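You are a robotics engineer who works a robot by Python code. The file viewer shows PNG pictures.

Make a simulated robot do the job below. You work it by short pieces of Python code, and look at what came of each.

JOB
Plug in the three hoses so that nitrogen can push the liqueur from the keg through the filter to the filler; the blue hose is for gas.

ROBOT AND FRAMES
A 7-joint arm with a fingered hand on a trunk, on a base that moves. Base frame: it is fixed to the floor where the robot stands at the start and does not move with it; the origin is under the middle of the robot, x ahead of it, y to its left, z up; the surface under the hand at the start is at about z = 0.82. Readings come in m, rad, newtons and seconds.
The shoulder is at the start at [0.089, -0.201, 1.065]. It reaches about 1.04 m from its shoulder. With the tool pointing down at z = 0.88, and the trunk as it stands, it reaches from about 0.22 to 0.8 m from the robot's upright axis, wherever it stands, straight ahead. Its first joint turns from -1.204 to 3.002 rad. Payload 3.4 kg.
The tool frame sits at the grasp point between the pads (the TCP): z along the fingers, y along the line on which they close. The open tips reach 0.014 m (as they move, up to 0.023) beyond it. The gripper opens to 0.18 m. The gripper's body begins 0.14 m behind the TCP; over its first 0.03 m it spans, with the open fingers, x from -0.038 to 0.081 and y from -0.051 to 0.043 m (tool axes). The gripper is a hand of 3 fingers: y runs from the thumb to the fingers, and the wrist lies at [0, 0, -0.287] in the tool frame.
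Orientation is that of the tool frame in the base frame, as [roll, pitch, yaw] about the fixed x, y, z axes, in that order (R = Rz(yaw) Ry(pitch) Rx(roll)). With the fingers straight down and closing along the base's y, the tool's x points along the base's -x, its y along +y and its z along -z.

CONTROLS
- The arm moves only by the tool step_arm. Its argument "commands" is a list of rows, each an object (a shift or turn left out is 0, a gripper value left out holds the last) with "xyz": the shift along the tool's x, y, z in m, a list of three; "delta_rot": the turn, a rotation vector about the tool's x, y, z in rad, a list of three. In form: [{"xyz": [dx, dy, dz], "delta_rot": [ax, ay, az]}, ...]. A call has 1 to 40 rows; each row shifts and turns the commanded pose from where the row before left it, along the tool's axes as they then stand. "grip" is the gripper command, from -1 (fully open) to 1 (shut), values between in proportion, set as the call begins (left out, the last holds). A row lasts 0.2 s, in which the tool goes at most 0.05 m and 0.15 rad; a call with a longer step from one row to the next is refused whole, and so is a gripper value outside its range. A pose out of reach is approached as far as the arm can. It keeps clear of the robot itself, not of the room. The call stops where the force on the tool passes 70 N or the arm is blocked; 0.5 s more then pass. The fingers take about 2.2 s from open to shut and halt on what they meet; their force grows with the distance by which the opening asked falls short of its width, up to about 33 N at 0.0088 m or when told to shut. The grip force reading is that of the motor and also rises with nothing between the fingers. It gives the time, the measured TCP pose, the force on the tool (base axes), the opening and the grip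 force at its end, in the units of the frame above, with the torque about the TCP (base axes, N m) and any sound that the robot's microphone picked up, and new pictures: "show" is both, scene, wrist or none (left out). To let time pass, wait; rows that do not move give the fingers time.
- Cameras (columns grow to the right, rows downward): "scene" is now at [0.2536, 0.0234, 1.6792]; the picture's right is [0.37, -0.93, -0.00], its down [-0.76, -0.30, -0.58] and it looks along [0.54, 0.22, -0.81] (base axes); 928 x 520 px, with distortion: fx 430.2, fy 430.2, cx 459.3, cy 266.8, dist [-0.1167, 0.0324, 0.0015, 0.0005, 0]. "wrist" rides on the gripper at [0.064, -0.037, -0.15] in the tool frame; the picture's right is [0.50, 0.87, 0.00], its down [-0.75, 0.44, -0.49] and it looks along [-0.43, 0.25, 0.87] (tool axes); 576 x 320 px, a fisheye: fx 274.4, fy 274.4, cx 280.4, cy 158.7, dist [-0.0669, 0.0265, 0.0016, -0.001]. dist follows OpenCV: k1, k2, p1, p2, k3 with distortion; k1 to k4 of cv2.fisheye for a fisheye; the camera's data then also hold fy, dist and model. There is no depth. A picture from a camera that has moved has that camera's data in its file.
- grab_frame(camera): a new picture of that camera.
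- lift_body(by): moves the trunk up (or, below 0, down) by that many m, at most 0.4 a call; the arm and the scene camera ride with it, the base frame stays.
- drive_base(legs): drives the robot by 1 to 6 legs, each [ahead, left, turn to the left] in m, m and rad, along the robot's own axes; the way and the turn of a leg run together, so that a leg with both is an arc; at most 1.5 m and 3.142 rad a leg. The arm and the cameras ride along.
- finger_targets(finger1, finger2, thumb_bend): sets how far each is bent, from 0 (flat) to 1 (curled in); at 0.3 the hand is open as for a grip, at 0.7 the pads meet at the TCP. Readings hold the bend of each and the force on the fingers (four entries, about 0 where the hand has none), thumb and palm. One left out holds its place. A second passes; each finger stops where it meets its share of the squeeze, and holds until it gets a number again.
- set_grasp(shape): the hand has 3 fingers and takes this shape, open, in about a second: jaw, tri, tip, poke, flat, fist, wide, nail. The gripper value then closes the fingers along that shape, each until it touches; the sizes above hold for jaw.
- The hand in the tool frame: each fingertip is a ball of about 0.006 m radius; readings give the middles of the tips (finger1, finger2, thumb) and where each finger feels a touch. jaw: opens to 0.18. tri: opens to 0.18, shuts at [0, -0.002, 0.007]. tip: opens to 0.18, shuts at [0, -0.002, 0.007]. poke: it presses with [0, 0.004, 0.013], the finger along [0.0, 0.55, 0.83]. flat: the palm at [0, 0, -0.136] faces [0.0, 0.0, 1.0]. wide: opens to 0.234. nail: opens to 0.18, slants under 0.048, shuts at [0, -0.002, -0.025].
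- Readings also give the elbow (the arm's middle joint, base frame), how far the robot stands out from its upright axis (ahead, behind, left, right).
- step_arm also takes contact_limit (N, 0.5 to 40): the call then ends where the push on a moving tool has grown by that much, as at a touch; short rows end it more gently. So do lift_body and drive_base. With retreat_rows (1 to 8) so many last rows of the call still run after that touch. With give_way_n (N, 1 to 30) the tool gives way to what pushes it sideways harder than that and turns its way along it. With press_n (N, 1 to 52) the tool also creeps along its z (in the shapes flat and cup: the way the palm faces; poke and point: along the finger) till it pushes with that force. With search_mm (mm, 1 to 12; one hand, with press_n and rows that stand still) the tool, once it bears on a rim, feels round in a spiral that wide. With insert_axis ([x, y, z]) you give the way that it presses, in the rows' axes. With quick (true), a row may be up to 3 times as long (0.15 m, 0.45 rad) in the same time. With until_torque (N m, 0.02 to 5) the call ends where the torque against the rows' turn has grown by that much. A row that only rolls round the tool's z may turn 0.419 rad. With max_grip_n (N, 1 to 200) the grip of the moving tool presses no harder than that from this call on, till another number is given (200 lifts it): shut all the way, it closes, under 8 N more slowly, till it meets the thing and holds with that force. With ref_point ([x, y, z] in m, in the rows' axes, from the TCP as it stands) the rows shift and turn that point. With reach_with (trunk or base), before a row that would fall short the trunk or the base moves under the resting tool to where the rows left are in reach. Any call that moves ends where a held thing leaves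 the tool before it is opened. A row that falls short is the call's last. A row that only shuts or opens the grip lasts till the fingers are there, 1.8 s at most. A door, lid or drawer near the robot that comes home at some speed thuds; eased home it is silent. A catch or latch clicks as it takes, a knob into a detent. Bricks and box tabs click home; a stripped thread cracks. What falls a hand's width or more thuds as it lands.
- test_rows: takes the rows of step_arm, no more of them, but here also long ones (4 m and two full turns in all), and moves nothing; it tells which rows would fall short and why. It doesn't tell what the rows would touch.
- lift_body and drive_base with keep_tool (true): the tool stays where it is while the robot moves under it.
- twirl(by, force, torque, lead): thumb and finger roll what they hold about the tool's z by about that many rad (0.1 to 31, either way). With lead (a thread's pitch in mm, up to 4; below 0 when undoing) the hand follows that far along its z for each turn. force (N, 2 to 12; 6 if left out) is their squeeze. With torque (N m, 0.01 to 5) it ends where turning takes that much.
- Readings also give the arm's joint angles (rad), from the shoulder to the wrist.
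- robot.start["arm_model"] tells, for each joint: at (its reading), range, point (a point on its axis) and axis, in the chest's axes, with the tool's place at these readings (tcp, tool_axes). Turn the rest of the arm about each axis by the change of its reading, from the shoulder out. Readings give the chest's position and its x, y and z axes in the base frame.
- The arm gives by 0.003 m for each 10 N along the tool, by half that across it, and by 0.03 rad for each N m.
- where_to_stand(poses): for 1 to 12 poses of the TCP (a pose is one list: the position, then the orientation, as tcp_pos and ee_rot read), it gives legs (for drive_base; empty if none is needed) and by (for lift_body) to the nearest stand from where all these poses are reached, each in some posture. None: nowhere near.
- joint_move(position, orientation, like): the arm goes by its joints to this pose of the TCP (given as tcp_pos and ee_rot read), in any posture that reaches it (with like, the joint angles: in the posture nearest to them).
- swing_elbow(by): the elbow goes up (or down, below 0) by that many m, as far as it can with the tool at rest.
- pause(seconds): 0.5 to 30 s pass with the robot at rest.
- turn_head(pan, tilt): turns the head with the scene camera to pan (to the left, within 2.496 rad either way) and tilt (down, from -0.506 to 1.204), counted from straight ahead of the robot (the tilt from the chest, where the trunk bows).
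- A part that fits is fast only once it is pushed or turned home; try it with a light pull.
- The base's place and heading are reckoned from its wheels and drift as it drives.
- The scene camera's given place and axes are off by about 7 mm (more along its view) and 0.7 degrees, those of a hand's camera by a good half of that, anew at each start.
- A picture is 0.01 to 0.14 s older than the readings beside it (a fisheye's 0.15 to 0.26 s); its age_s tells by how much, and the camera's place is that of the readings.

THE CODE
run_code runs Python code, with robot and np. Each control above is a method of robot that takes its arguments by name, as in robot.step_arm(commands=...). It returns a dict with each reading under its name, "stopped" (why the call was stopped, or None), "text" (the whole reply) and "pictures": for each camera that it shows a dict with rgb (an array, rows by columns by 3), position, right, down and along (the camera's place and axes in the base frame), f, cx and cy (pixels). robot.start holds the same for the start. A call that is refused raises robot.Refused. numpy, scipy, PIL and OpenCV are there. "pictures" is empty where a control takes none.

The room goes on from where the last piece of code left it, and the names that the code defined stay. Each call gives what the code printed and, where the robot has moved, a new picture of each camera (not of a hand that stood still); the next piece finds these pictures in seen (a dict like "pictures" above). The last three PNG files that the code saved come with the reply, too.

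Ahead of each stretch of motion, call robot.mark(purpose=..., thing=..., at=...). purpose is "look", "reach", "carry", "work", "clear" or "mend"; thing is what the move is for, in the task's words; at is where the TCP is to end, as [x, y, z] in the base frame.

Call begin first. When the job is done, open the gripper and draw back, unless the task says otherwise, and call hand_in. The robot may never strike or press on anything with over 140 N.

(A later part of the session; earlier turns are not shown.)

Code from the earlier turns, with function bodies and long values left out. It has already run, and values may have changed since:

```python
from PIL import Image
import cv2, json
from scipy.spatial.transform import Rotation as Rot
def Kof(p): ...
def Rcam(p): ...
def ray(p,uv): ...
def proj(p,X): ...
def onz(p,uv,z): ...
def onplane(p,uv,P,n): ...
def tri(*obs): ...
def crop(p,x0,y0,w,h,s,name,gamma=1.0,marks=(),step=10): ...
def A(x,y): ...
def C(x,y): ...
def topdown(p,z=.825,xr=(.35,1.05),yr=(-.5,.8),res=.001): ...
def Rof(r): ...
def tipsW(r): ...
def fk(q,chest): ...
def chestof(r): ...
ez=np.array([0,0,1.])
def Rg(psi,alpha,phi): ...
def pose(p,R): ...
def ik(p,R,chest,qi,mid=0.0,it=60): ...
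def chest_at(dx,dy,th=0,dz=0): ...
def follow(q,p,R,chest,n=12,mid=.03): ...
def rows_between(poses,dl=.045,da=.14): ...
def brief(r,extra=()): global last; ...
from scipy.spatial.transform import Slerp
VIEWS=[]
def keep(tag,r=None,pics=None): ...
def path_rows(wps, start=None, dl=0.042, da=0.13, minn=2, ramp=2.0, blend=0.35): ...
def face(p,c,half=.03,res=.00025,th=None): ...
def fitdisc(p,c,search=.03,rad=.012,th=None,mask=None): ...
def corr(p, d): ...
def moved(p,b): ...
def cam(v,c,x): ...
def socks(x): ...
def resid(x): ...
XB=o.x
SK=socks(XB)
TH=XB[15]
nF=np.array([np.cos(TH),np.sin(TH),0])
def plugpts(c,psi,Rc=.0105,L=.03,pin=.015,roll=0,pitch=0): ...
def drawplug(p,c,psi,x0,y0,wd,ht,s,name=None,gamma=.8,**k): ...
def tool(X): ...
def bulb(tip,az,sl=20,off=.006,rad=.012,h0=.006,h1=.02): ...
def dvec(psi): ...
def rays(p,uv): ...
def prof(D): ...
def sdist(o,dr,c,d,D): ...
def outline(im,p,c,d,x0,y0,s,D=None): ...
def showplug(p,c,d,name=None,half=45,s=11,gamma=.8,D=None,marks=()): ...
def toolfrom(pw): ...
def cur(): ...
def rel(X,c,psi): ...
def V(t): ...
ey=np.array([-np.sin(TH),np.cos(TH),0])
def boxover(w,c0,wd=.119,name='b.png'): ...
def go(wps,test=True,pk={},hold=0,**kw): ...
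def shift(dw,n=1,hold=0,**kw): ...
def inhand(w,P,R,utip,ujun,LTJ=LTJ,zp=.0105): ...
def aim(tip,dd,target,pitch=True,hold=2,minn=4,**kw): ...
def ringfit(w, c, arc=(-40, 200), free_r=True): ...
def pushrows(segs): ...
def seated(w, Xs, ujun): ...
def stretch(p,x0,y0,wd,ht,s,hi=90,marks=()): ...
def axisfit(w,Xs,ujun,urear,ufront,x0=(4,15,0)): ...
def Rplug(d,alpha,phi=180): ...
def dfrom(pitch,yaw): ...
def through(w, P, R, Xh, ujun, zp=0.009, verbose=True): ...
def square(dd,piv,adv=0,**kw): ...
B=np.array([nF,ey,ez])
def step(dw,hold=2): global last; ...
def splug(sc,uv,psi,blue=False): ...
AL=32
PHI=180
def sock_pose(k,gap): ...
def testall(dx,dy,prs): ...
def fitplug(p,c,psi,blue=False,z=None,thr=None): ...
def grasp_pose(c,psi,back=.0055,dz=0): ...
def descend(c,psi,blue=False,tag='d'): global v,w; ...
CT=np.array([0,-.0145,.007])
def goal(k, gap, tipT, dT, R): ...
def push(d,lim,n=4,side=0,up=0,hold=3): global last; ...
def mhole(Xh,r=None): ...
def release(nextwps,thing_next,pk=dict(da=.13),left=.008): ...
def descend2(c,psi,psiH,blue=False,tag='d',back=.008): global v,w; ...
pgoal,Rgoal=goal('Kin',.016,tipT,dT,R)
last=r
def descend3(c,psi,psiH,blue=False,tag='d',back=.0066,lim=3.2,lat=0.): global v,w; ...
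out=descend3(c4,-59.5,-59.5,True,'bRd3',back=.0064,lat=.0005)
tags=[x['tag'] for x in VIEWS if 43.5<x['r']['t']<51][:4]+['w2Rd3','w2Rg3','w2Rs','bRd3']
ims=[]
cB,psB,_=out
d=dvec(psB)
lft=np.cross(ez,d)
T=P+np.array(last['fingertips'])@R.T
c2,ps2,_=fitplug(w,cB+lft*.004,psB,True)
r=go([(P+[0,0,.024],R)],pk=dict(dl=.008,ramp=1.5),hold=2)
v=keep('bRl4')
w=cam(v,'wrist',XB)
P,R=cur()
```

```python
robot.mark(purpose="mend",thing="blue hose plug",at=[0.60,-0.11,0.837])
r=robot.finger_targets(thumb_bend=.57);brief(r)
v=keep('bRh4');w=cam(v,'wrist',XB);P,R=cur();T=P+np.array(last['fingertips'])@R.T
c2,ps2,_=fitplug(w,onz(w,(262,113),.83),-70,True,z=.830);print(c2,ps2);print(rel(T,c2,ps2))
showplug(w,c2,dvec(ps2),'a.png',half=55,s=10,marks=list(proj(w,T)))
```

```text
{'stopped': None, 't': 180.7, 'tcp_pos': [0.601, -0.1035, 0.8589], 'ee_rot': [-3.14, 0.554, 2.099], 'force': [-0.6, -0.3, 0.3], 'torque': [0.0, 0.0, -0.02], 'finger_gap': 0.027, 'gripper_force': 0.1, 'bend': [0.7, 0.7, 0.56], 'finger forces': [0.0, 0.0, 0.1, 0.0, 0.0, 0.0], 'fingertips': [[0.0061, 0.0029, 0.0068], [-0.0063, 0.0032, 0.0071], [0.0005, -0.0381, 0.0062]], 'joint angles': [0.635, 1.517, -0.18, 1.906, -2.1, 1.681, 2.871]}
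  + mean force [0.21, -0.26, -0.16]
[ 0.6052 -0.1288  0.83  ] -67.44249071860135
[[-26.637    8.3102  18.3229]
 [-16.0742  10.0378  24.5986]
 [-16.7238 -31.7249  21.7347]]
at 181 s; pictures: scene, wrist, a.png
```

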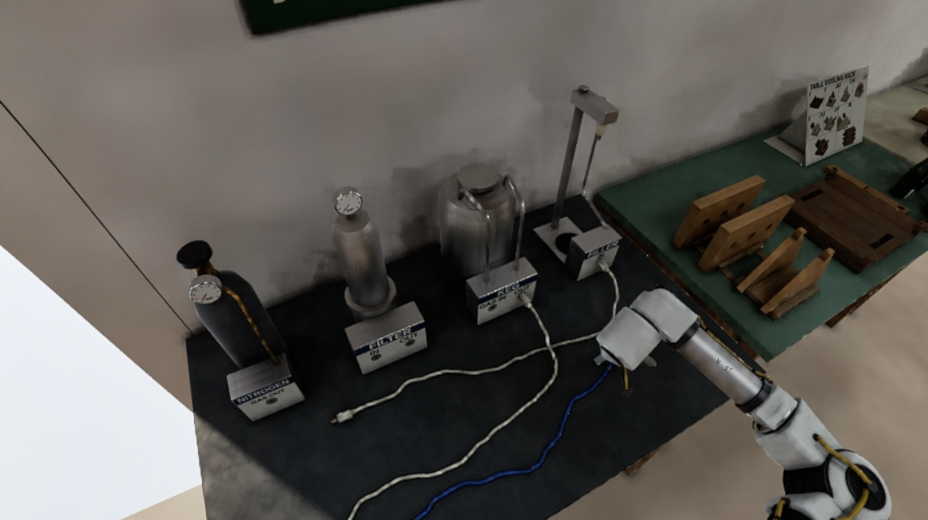

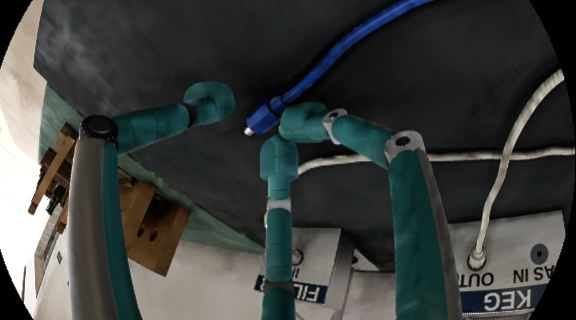

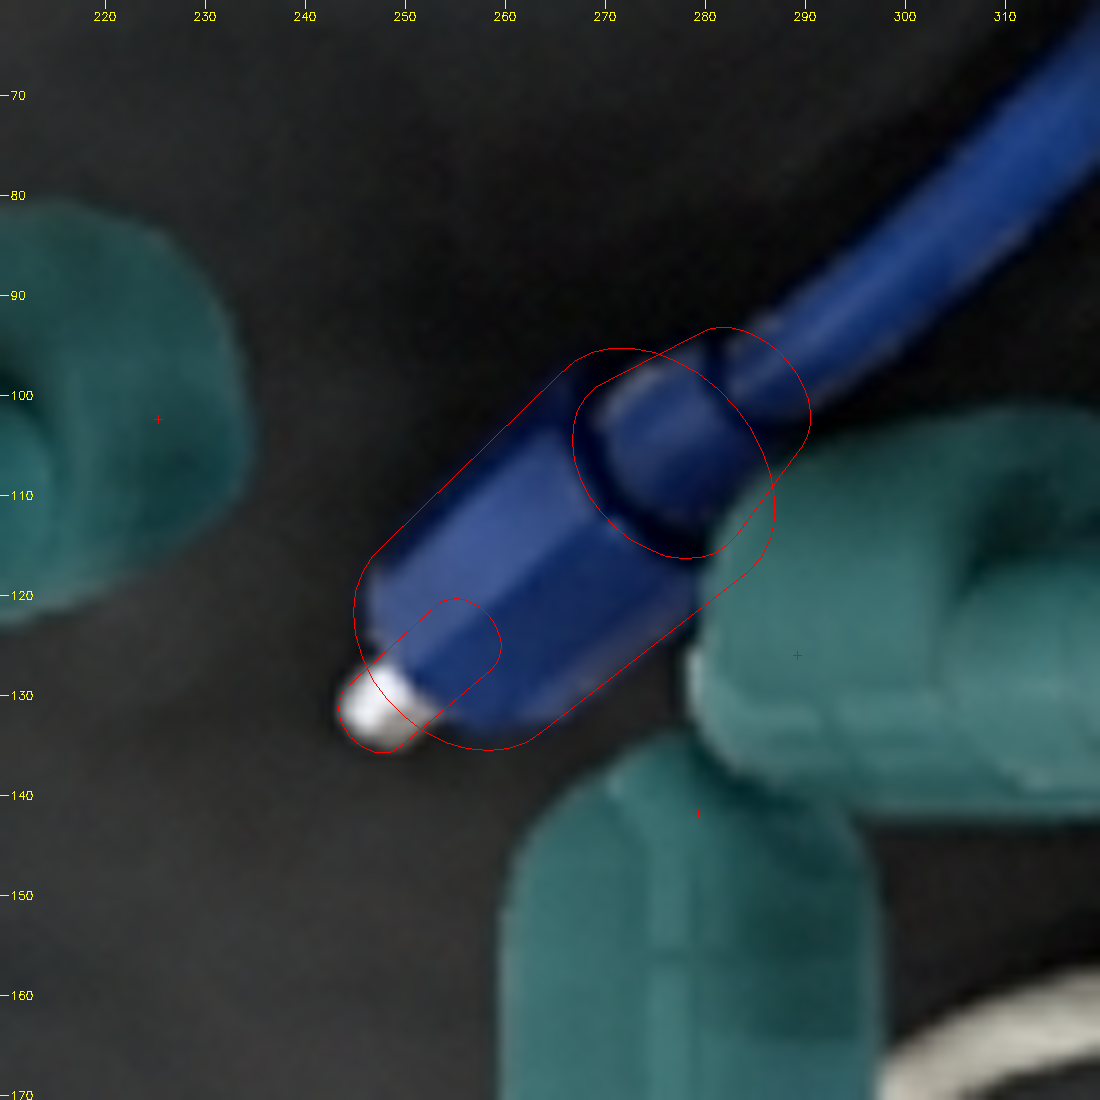

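```python
def Rh_(psi,roll=2.,al=None): return Rot.from_rotvec(dvec(psi)*np.radians(roll)).as_matrix()@Rg(psi,al or AL,PHI)
def descend3(c,psi,psiH,blue=False,tag='d',back=.005,lim=2.5,lat=0.,roll=2.):
    global v,w
    Rh=Rh_(psiH,roll);pg=np.array(c)-back*dvec(psi)+lat*np.cross(ez,dvec(psi))-Rh@CT
    P,R=cur();h=min(.019,P[2]-pg[2]-.003)
    r=go([(pg+[0,0,h],Rh),(pg+[0,0,-.008],Rh)],contact_limit=lim,pk=dict(dl=.0045,da=.06,ramp=0,blend=.25))
    if not r: return
    r=robot.pause(seconds=.5);brief(r)
    v=keep(tag);w=cam(v,'wrist',XB);P,R=cur();T=P+np.array(last['fingertips'])@R.T
    zt=(P+R@np.array([.0065,.0005,.0145]))[2];print('nail z',zt)
    c2,ps2,_=fitplug(w,c,psi,blue,z=zt+.0102);print(c2,ps2);rr=rel(T,c2,ps2);print(rr)
    showplug(w,c2,dvec(ps2),'a.png',half=55,s=10,marks=list(proj(w,T)));return c2,ps2,rr
out=descend3(c2,ps2,ps2,True,'bRd4',back=.005,lat=.0005)
```

```text
{'stopped': "stopped in row 11: the force on the tool changed by as much as was asked; the commanded pose now lies on the row's line, as far along as the tool got", 't': 183.5, 'tcp_pos': [0.6164, -0.1163, 0.8366], 'ee_rot': [3.104, 0.558, 1.944], 'force': [0.3, 0.2, 3.6], 'torque': [0.02, -0.01, 0.01], 'finger_gap': 0.0267, 'gripper_force': 2.0, 'bend': [0.7, 0.7, 0.56], 'finger forces': [2.7, 0.1, 0.0, 0.1, 0.0, 0.0], 'fingertips': [[0.0047, 0.0032, 0.0078], [-0.0068, 0.0038, 0.0071], [0.0001, -0.0387, 0.0075]], 'joint angles': [0.698, 1.382, -0.204, 1.843, -2.238, 1.766, 2.934]}
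  + touch [[0.0062, -0.0001, 0.0136], None, None]
  + joints allow a turn about the tool's z of [0.349, -5.934]
  + stopped in row 11 the force on the tool changed by as much as was asked; the commanded pose now lies on the row's line, as far along as the tool got
rows 11 err mm [ 0.8803 -1.2227  8.1612] deg [-0.0564  0.1638 -0.0333]
{'stopped': None, 't': 184.1, 'tcp_pos': [0.6165, -0.1165, 0.8365], 'ee_rot': [3.103, 0.56, 1.941], 'force': [0.7, -0.4, 2.2], 'torque': [0.01, 0.02, 0.04], 'finger_gap': 0.0259, 'gripper_force': 0.5, 'bend': [0.7, 0.7, 0.57], 'finger forces': [2.5, 0.1, 0.1, 0.0, 0.1, 0.1], 'fingertips': [[0.0053, 0.0032, 0.0073], [-0.0068, 0.0038, 0.0071], [0.0, -0.0379, 0.0072]], 'joint angles': [0.698, 1.382, -0.204, 1.843, -2.238, 1.765, 2.934]}
  + mean force [0.24, -0.27, 2.38]
  + touch [[0.006, 0.0006, 0.013], None, None]
nail z 0.8191234467738825
[ 0.6058 -0.1289  0.8293] -67.61034285049621
[[ -8.8075  19.3147  -3.37  ]
 [  1.3412  19.7162   3.237 ]
 [ -4.2351 -21.847   -1.9152]]
at 184 s; pictures: scene, wrist, a.png
```

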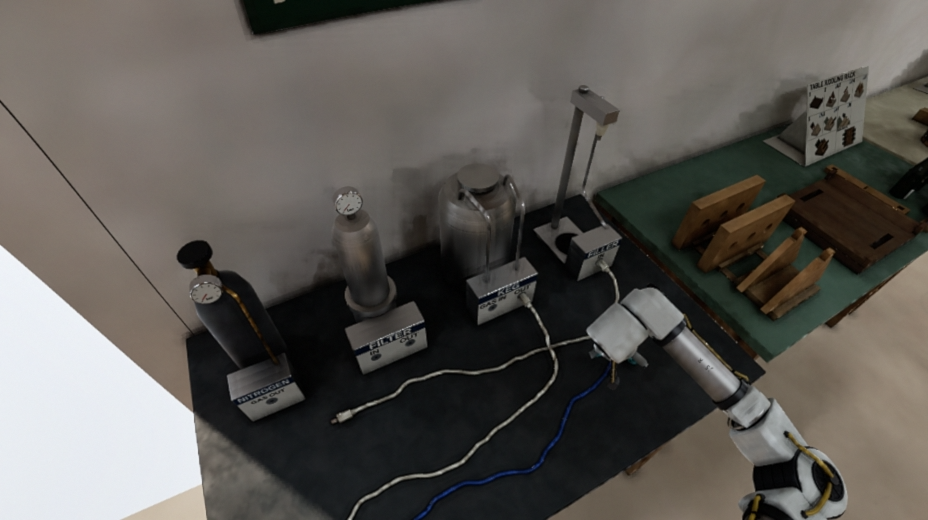

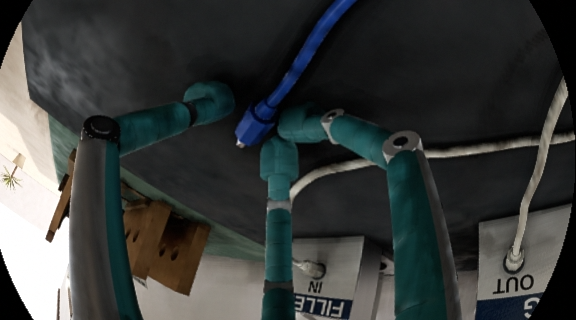

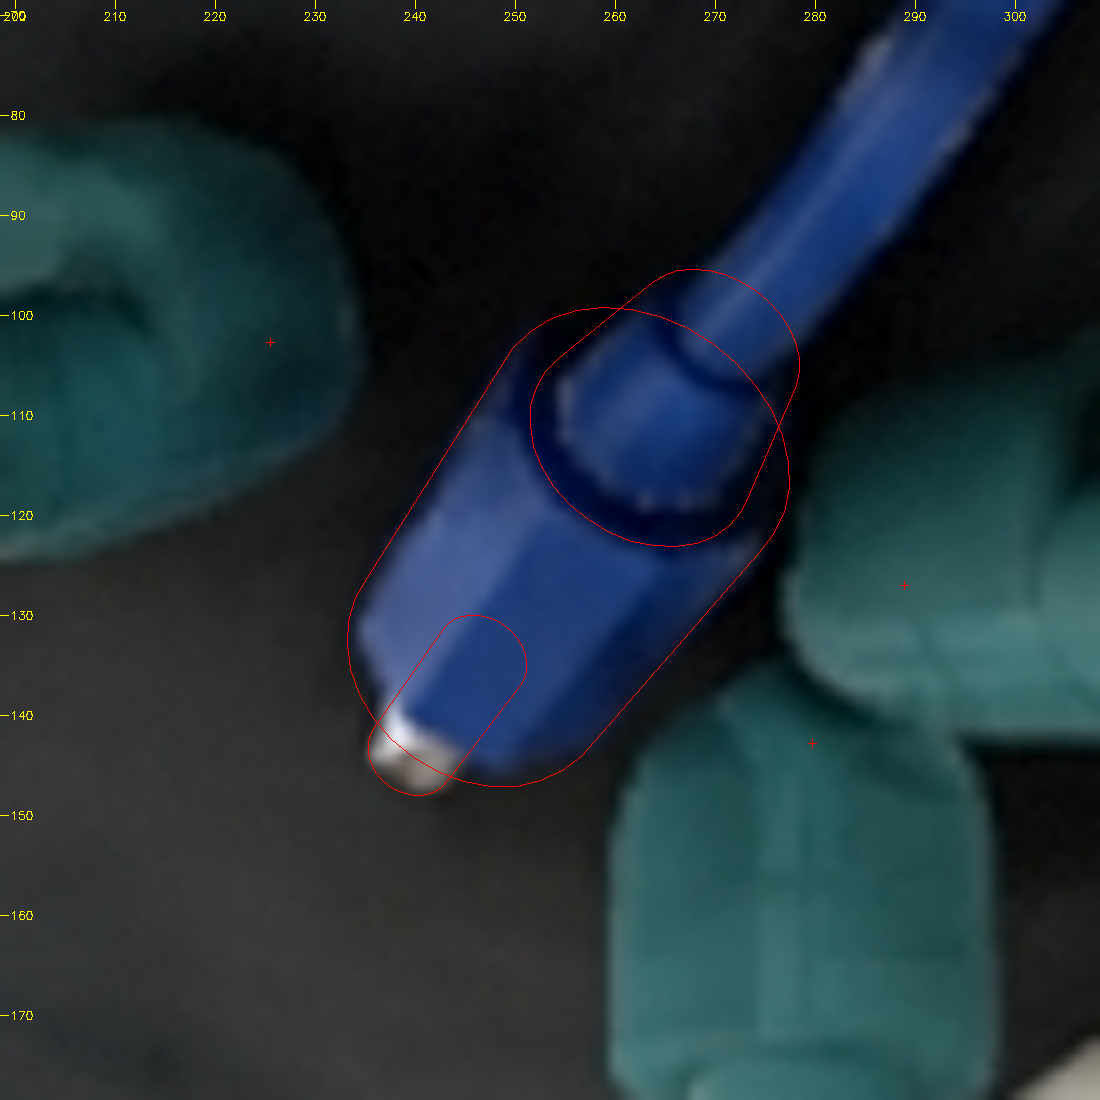

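```python
cB,psB,_=out;d=dvec(psB);lft=np.cross(ez,d)
r=robot.finger_targets(thumb_bend=.638);brief(r)
v=keep('bRg4');w=cam(v,'wrist',XB);P,R=cur();T=P+np.array(last['fingertips'])@R.T
c2,ps2,_=fitplug(w,cB+lft*.004,psB,True);print(c2,ps2);print(rel(T,c2,ps2))
showplug(w,c2,dvec(ps2),'a.png',half=55,s=10,marks=list(proj(w,T)))
```

```text
{'stopped': None, 't': 185.3, 'tcp_pos': [0.6172, -0.115, 0.8366], 'ee_rot': [3.101, 0.557, 1.944], 'force': [-0.9, 0.3, 4.3], 'torque': [0.01, -0.02, 0.0], 'finger_gap': 0.012, 'gripper_force': 6.8, 'bend': [0.7, 0.7, 0.63], 'finger forces': [6.1, 3.6, 0.0, 0.1, 4.6, 0.0], 'fingertips': [[0.0041, 0.0031, 0.0081], [-0.0064, 0.004, 0.0079], [-0.0007, -0.0216, 0.0071]], 'joint angles': [0.695, 1.386, -0.202, 1.845, -2.234, 1.763, 2.936]}
  + mean force [-0.47, -0.18, 3.1]
  + touch [[0.0051, -0.0005, 0.0119], [-0.0044, -0.0004, 0.0089], [0.0002, -0.0174, 0.0078]]
[ 0.6128 -0.129   0.8293] -69.59751111814306
[[-11.6842  12.0945  -1.7098]
 [ -2.9184  13.1428   4.0488]
 [ -7.1755 -12.549    0.8397]]
at 185 s; pictures: scene, wrist, a.png
```

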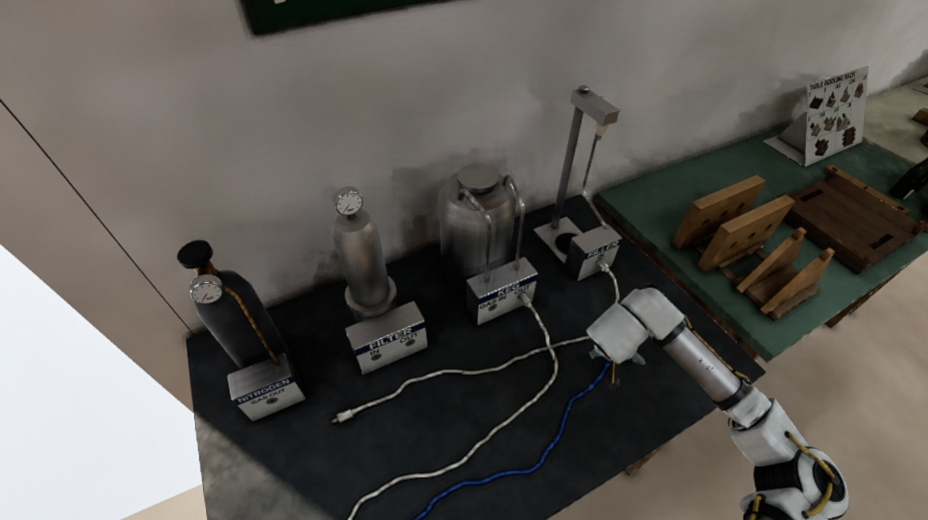

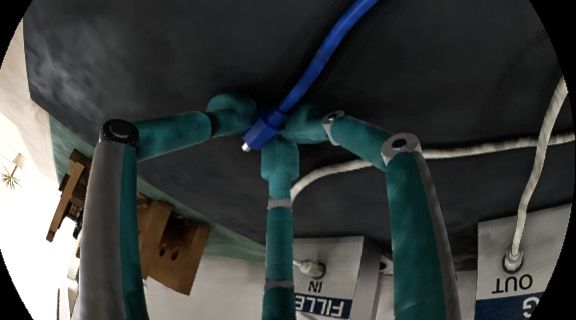

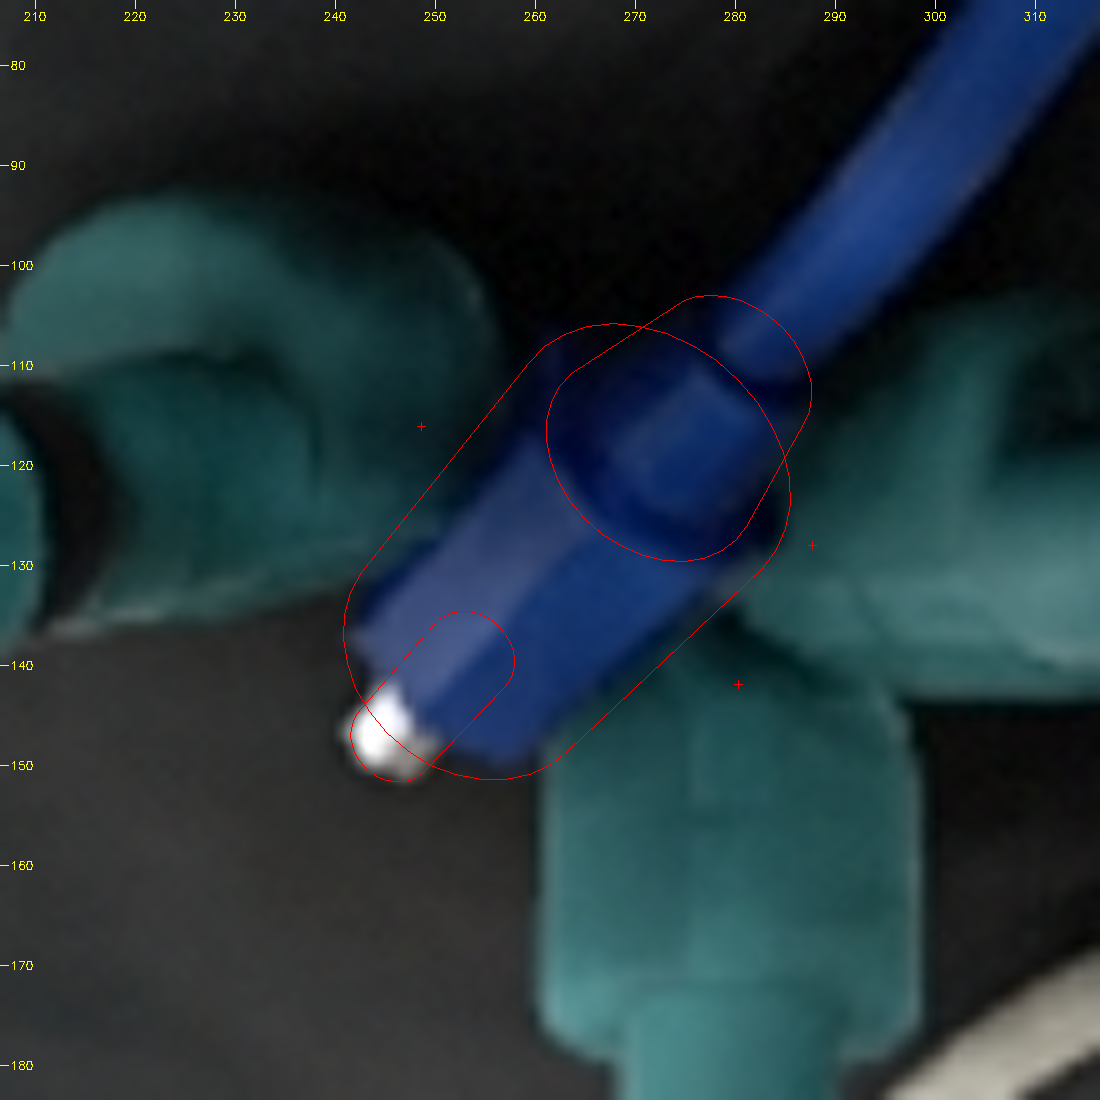

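```python
P,R=cur()
robot.mark(purpose="carry",thing="blue hose plug to KEG GAS IN",at=[float(x) for x in pgoal])
r=go([(P+[0,0,.016],R)],pk=dict(dl=.007,ramp=1.5),hold=1)
v=keep('bRl5');wa=cam(v,'wrist',XB)
if not r['stopped']:
    r=robot.pause(seconds=1.0);brief(r)
v=keep('bRl6');w=cam(v,'wrist',XB);P,R=cur()
Image.fromarray(np.hstack([crop(wa,225,90,80,75,9,None,.55),crop(w,225,90,80,75,9,None,.55)])).save('a.png')
```

```text
{'stopped': None, 't': 186.9, 'tcp_pos': [0.6169, -0.1152, 0.852], 'ee_rot': [3.102, 0.556, 1.945], 'force': [-0.3, -0.4, -0.5], 'torque': [0.01, 0.0, -0.02], 'finger_gap': 0.013, 'gripper_force': 1.8, 'bend': [0.69, 0.7, 0.62], 'finger forces': [1.0, 0.9, 0.1, 0.1, 1.3, 0.0], 'fingertips': [[0.0072, 0.0038, 0.0077], [-0.0047, 0.0044, 0.0075], [-0.0002, -0.0235, 0.0071]], 'joint angles': [0.737, 1.375, -0.199, 1.84, -2.236, 1.803, 2.911]}
  + touch [[0.0044, 0.001, 0.0064], [-0.0015, 0.0013, 0.0092], [0.0013, -0.0179, 0.0086]]
  + joints allow a turn about the tool's z of [0.349, -5.934]
rows 4 err mm [ 0.3138 -0.7896 -0.5451] deg [ 0.0916  0.0604 -0.0019]
{'stopped': None, 't': 188.0, 'tcp_pos': [0.6169, -0.1152, 0.852], 'ee_rot': [3.103, 0.558, 1.943], 'force': [-0.1, -0.1, -0.4], 'torque': [-0.01, 0.01, -0.02], 'finger_gap': 0.0121, 'gripper_force': 4.1, 'bend': [0.7, 0.7, 0.63], 'finger forces': [1.8, 2.3, 0.0, 0.0, 3.2, 0.0], 'fingertips': [[0.0076, 0.0025, 0.0071], [-0.0045, 0.0032, 0.0071], [-0.0002, -0.0235, 0.0071]], 'joint angles': [0.737, 1.375, -0.199, 1.841, -2.236, 1.803, 2.913]}
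  + mean force [0.03, 0.01, -0.23]
  + touch [[0.0048, -0.0008, 0.0067], [-0.0036, -0.0012, 0.01], [0.0009, -0.0183, 0.0072]]
at 188 s; pictures: scene, wrist, a.png
```

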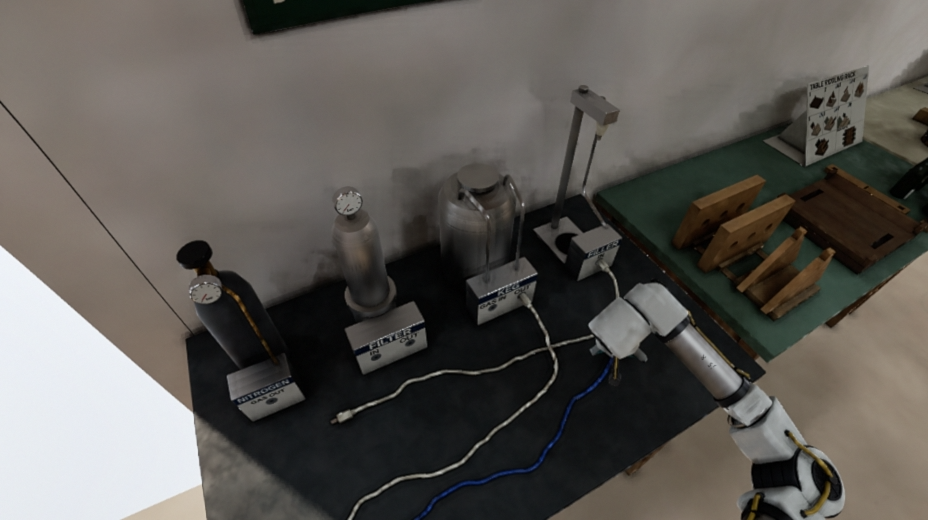

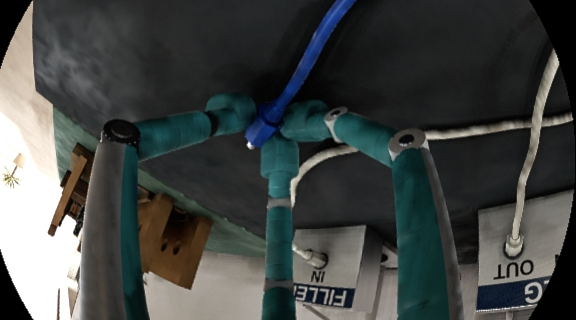

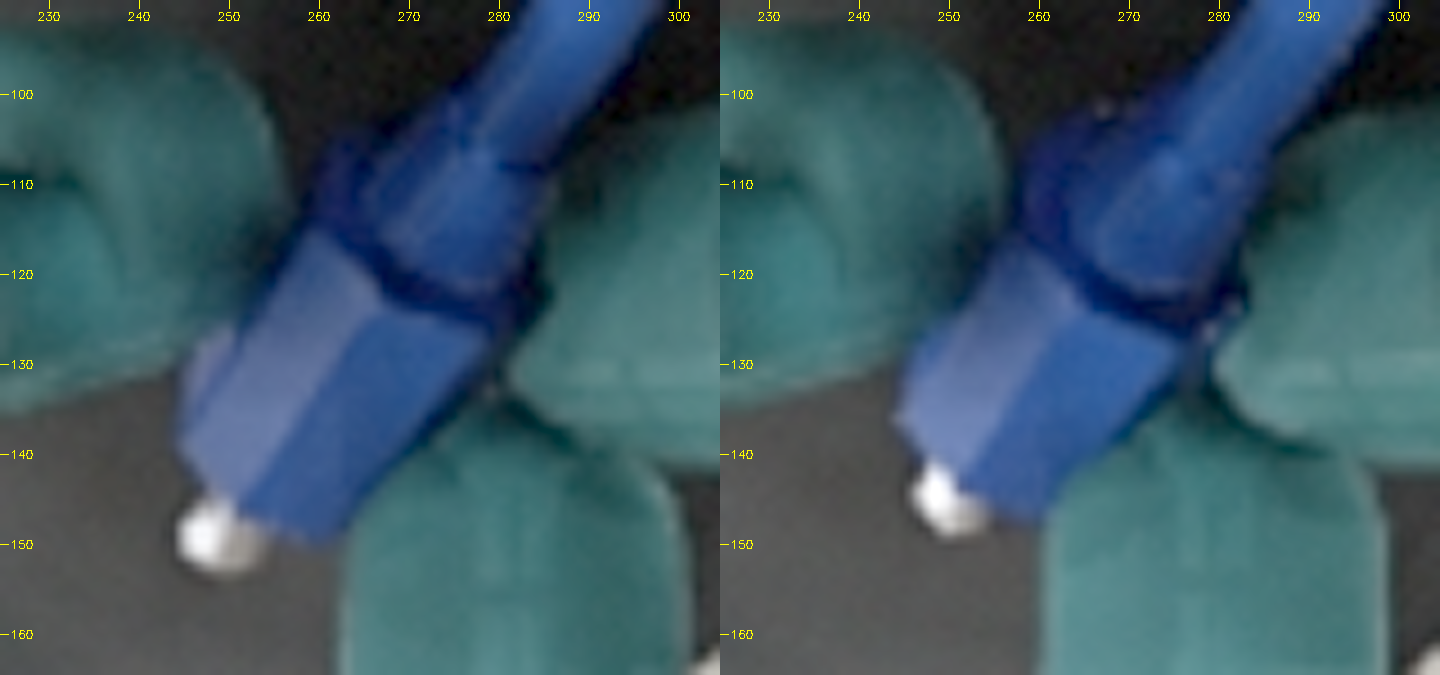

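```python
wa=w
r=robot.pause(seconds=1.0);brief(r)
v=keep('bRl7');w=cam(v,'wrist',XB);P,R=cur()
Image.fromarray(np.hstack([crop(wa,225,90,80,75,9,None,.55),crop(w,225,90,80,75,9,None,.55)])).save('a.png')
```

```text
{'stopped': None, 't': 189.0, 'tcp_pos': [0.6169, -0.1153, 0.852], 'ee_rot': [3.103, 0.558, 1.943], 'force': [0.0, -0.7, -0.3], 'torque': [-0.01, -0.01, -0.05], 'finger_gap': 0.0121, 'gripper_force': 3.4, 'bend': [0.7, 0.7, 0.63], 'finger forces': [1.9, 2.3, 0.0, 0.0, 3.2, 0.0], 'fingertips': [[0.0076, 0.0025, 0.0071], [-0.0045, 0.0032, 0.0071], [-0.0002, -0.0235, 0.0071]], 'joint angles': [0.737, 1.375, -0.199, 1.84, -2.236, 1.803, 2.913]}
  + mean force [0.04, -0.1, -0.59]
  + touch [[0.0053, -0.0006, 0.0052], [-0.0022, -0.0012, 0.0087], [0.001, -0.018, 0.0083]]
at 189 s; pictures: scene, wrist, a.png
```

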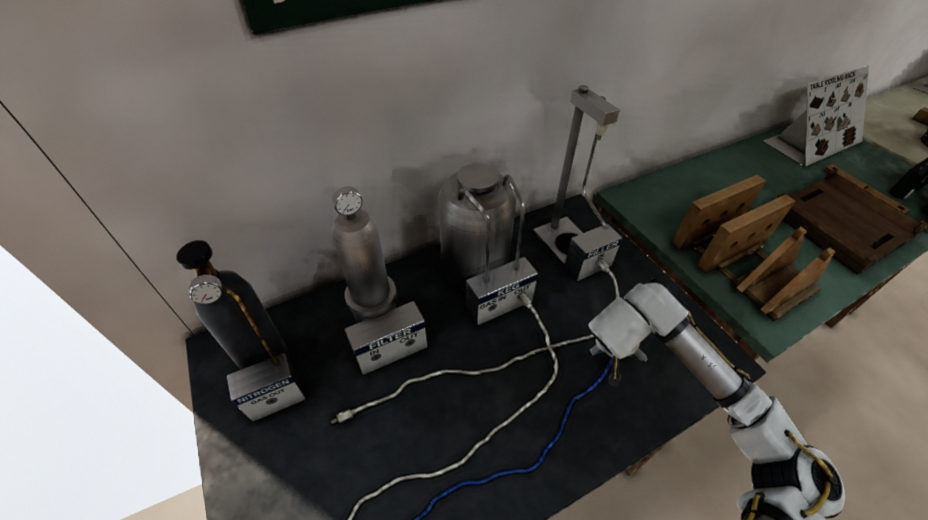

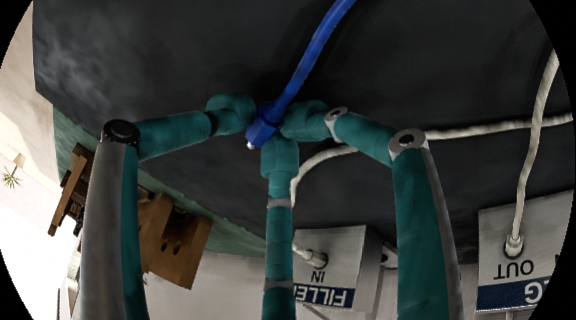

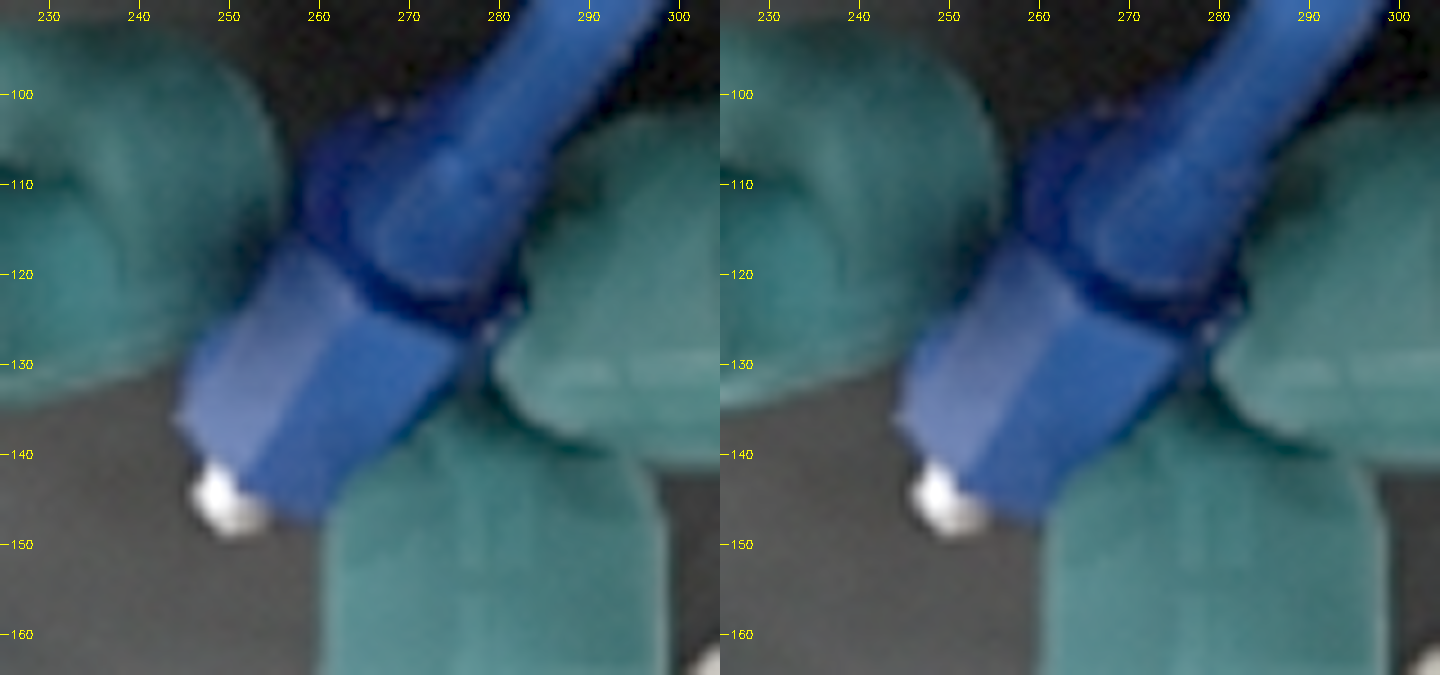

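```python
r=robot.finger_targets(thumb_bend=.646);brief(r)
v=keep('bRl8');w=cam(v,'wrist',XB);P,R=cur()
Image.fromarray(crop(w,225,90,80,75,12,None,.55)).save('a.png')
```

```text
{'stopped': None, 't': 190.4, 'tcp_pos': [0.6169, -0.1153, 0.852], 'ee_rot': [3.103, 0.558, 1.943], 'force': [0.0, -0.2, 0.3], 'torque': [0.01, 0.0, 0.02], 'finger_gap': 0.0118, 'gripper_force': 3.3, 'bend': [0.69, 0.7, 0.64], 'finger forces': [2.0, 1.3, 0.0, 0.0, 2.7, 0.0], 'fingertips': [[0.0081, 0.0022, 0.0074], [-0.0037, 0.003, 0.007], [0.0002, -0.0221, 0.0095]], 'joint angles': [0.737, 1.375, -0.199, 1.841, -2.236, 1.803, 2.913]}
  + mean force [-0.33, -0.09, -0.06]
  + touch [[0.007, -0.0019, 0.0069], [-0.0028, -0.0004, 0.012], [0.0005, -0.0186, 0.0089]]
at 191 s; pictures: scene, wrist, a.png
```

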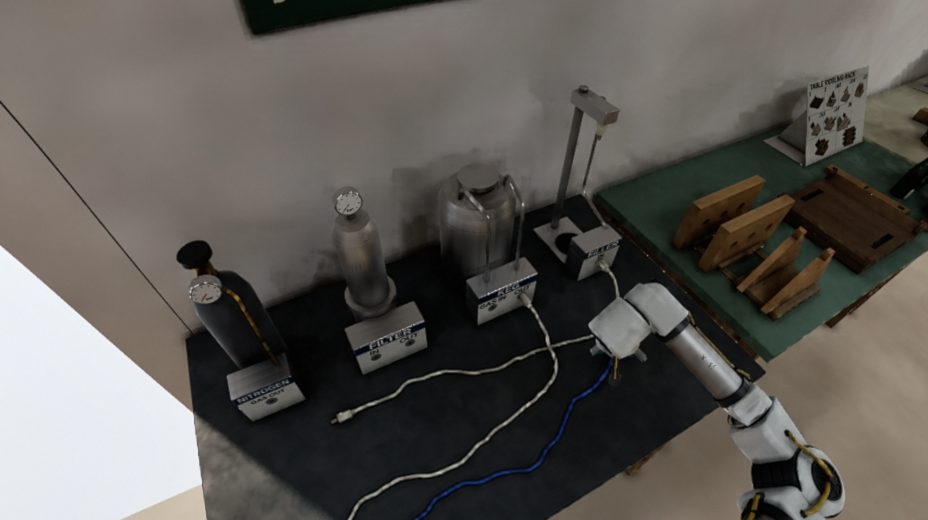

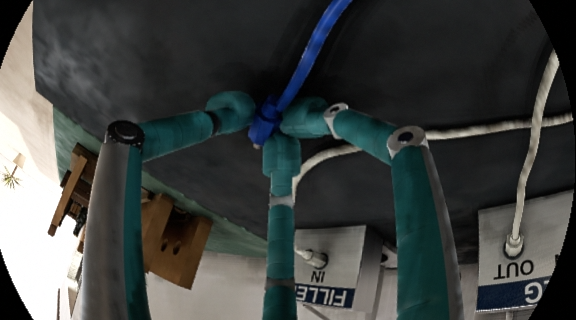

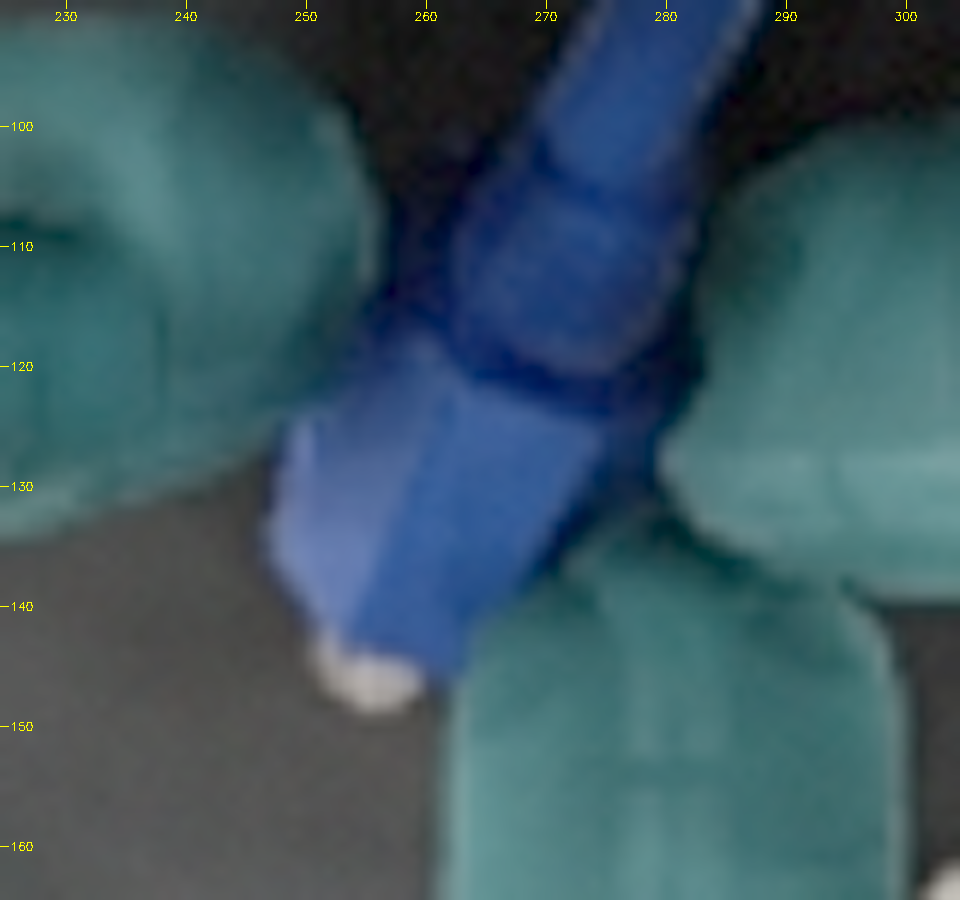

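```python
tip,dd=inhand(w,P,R,(255.3,144.5),(275.7,101.3),zp=.009)
tipT=(tip-P)@R;dT=dd@R;print(tipT,dT)
def goal2(k,gap,tipT,dT,R,pfac=1.):
    d=R@dT;yaw=TH-np.arctan2(d[1],d[0]);pit=np.arcsin(d[2])*pfac
    Q=(Rot.from_rotvec(ey*pit)*Rot.from_rotvec(ez*yaw)).as_matrix();Rn=Q@R
    return SK[k]-nF*gap-Rn@tipT,Rn
pgoal,Rgoal=goal2('Kin',.020,tipT,dT,R,.7);print(pgoal,Rot.from_matrix(Rgoal).as_euler('xyz'))
robot.mark(purpose="carry",thing="blue hose plug to KEG GAS IN",at=[float(x) for x in pgoal])
sl=Slerp([0,1],Rot.from_matrix([R,Rgoal]))
r=go([(np.array([.622,-.085,.880]),sl(.2).as_matrix()),(np.array([.645,.02,.890]),sl(.65).as_matrix()),(pgoal-nF*.05+[0,-.005,.004],sl(.97).as_matrix()),(pgoal,Rgoal)],pk=dict(dl=.025,da=.08),hold=3)
v=keep('bRs2');w=cam(v,'wrist',XB)
Image.fromarray(crop(w,200,85,110,100,10,None,.6)).save('a.png')
```

```text
tipT [-0.0248 -0.0059  0.0262] pinch [ 0.     -0.0104  0.009 ] tip-pinch 0.0305 yaw -60.2 pitch -2.4
[-0.0248 -0.0059  0.0262] [-0.8125  0.147   0.5641]
[0.7635 0.1087 0.8811] [3.0947 0.5877 2.9933]
{'stopped': None, 't': 195.2, 'tcp_pos': [0.7629, 0.1097, 0.8795], 'ee_rot': [3.098, 0.591, 2.993], 'force': [0.3, 0.6, 0.3], 'torque': [-0.04, -0.01, 0.0], 'finger_gap': 0.0109, 'gripper_force': 6.2, 'bend': [0.7, 0.69, 0.64], 'finger forces': [4.0, 2.8, 0.0, 0.0, 5.9, 0.0], 'fingertips': [[0.0046, 0.0039, 0.0079], [-0.0076, 0.0034, 0.0083], [0.0003, -0.0211, 0.0075]], 'joint angles': [1.066, 1.007, -0.368, 1.808, -2.162, 1.642, 2.087]}
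  + mean force [-0.1, 0.0, -0.78]
  + touch [[0.0037, 0.0001, 0.0071], [-0.0062, 0.0002, 0.0117], [-0.0001, -0.0174, 0.0077]]
  + joints allow a turn about the tool's z of [1.222, -5.236]
rows 18 err mm [-0.6486  0.9671 -1.5885] deg [-0.1827 -0.1667 -0.123 ]
at 195 s; pictures: scene, wrist, a.png
```

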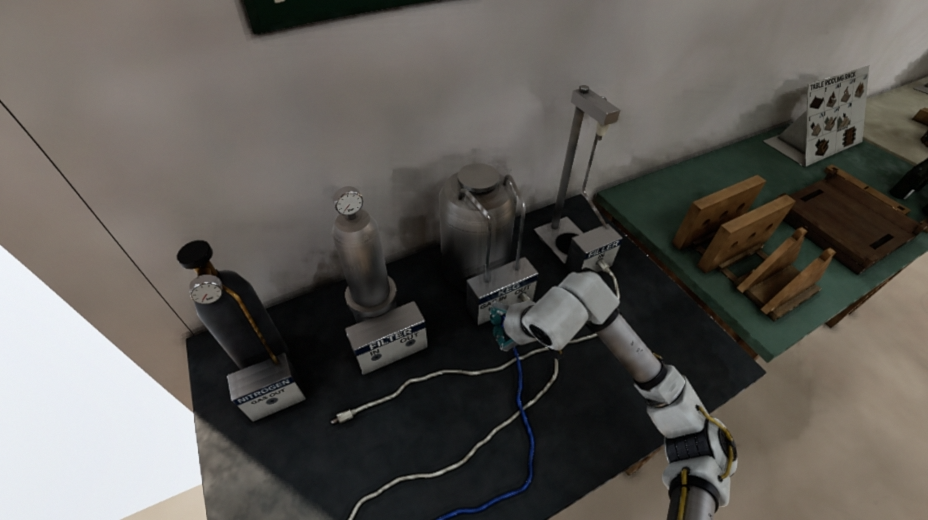

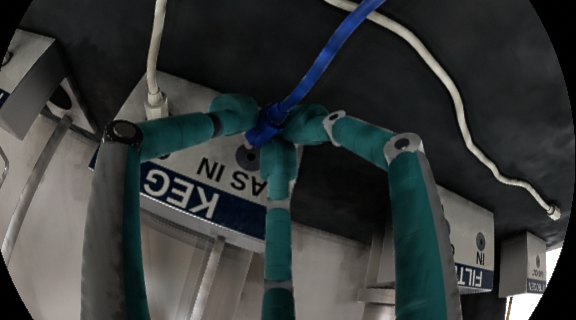

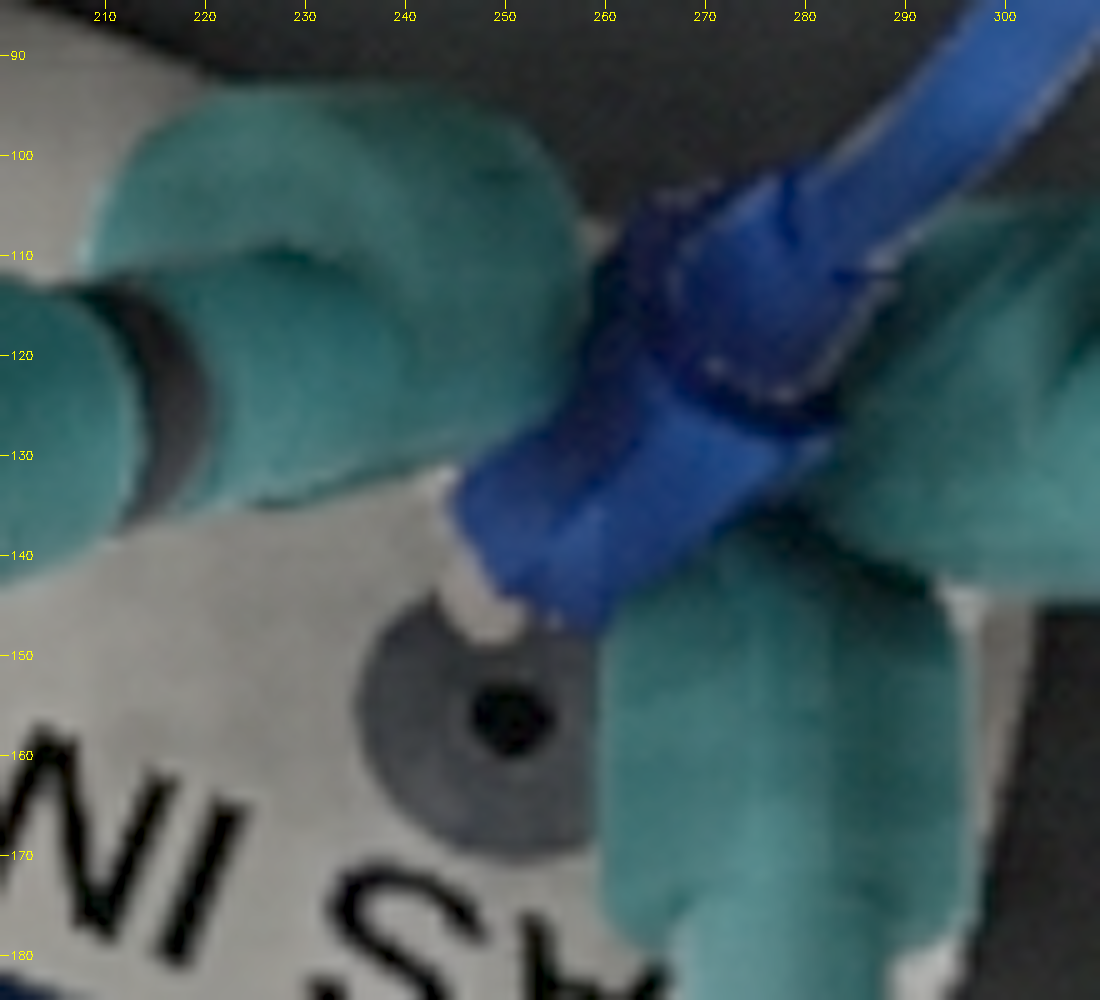

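```python
P,R=cur()
tip,dd=inhand(w,P,R,(248.3,143.8),(283.8,106.5),zp=.0088)
Xh0=onplane(w,(250.7,156.4),SK['Kin'],nF);Xh=ringfit(w,Xh0,arc=(-30,105),free_r=False);print(Xh0,Xh,SK['Kin'])
print('tip-hole',B@(tip-Xh)*1e3)
sc=cam(v,'scene',XB)
Image.fromarray(crop(sc,470,285,70,80,12,None,.7,marks=list(proj(sc,[tip,Xh,tip-dd*.054])))).save('b.png')
Image.fromarray(outline(crop(w,220,85,100,100,10,None,.6,marks=[proj(w,Xh)]),w,tip-dd*.029,dd,220,85,10)).save('a.png')
```

```text
tipT [-0.0268 -0.0105  0.0262] pinch [ 0.     -0.0091  0.0088] tip-pinch 0.032 yaw -11.1 pitch 0.8
ring [ 0.4218  0.1003 12.0001] 22 inl 22 px [250.154  156.3151]
[0.8177 0.1006 0.8718] [0.8177 0.1002 0.8719] [0.8178 0.0995 0.8728]
tip-hole [-18.9684  -4.9966   0.8805]
at 195 s; pictures: b.png, a.png
```

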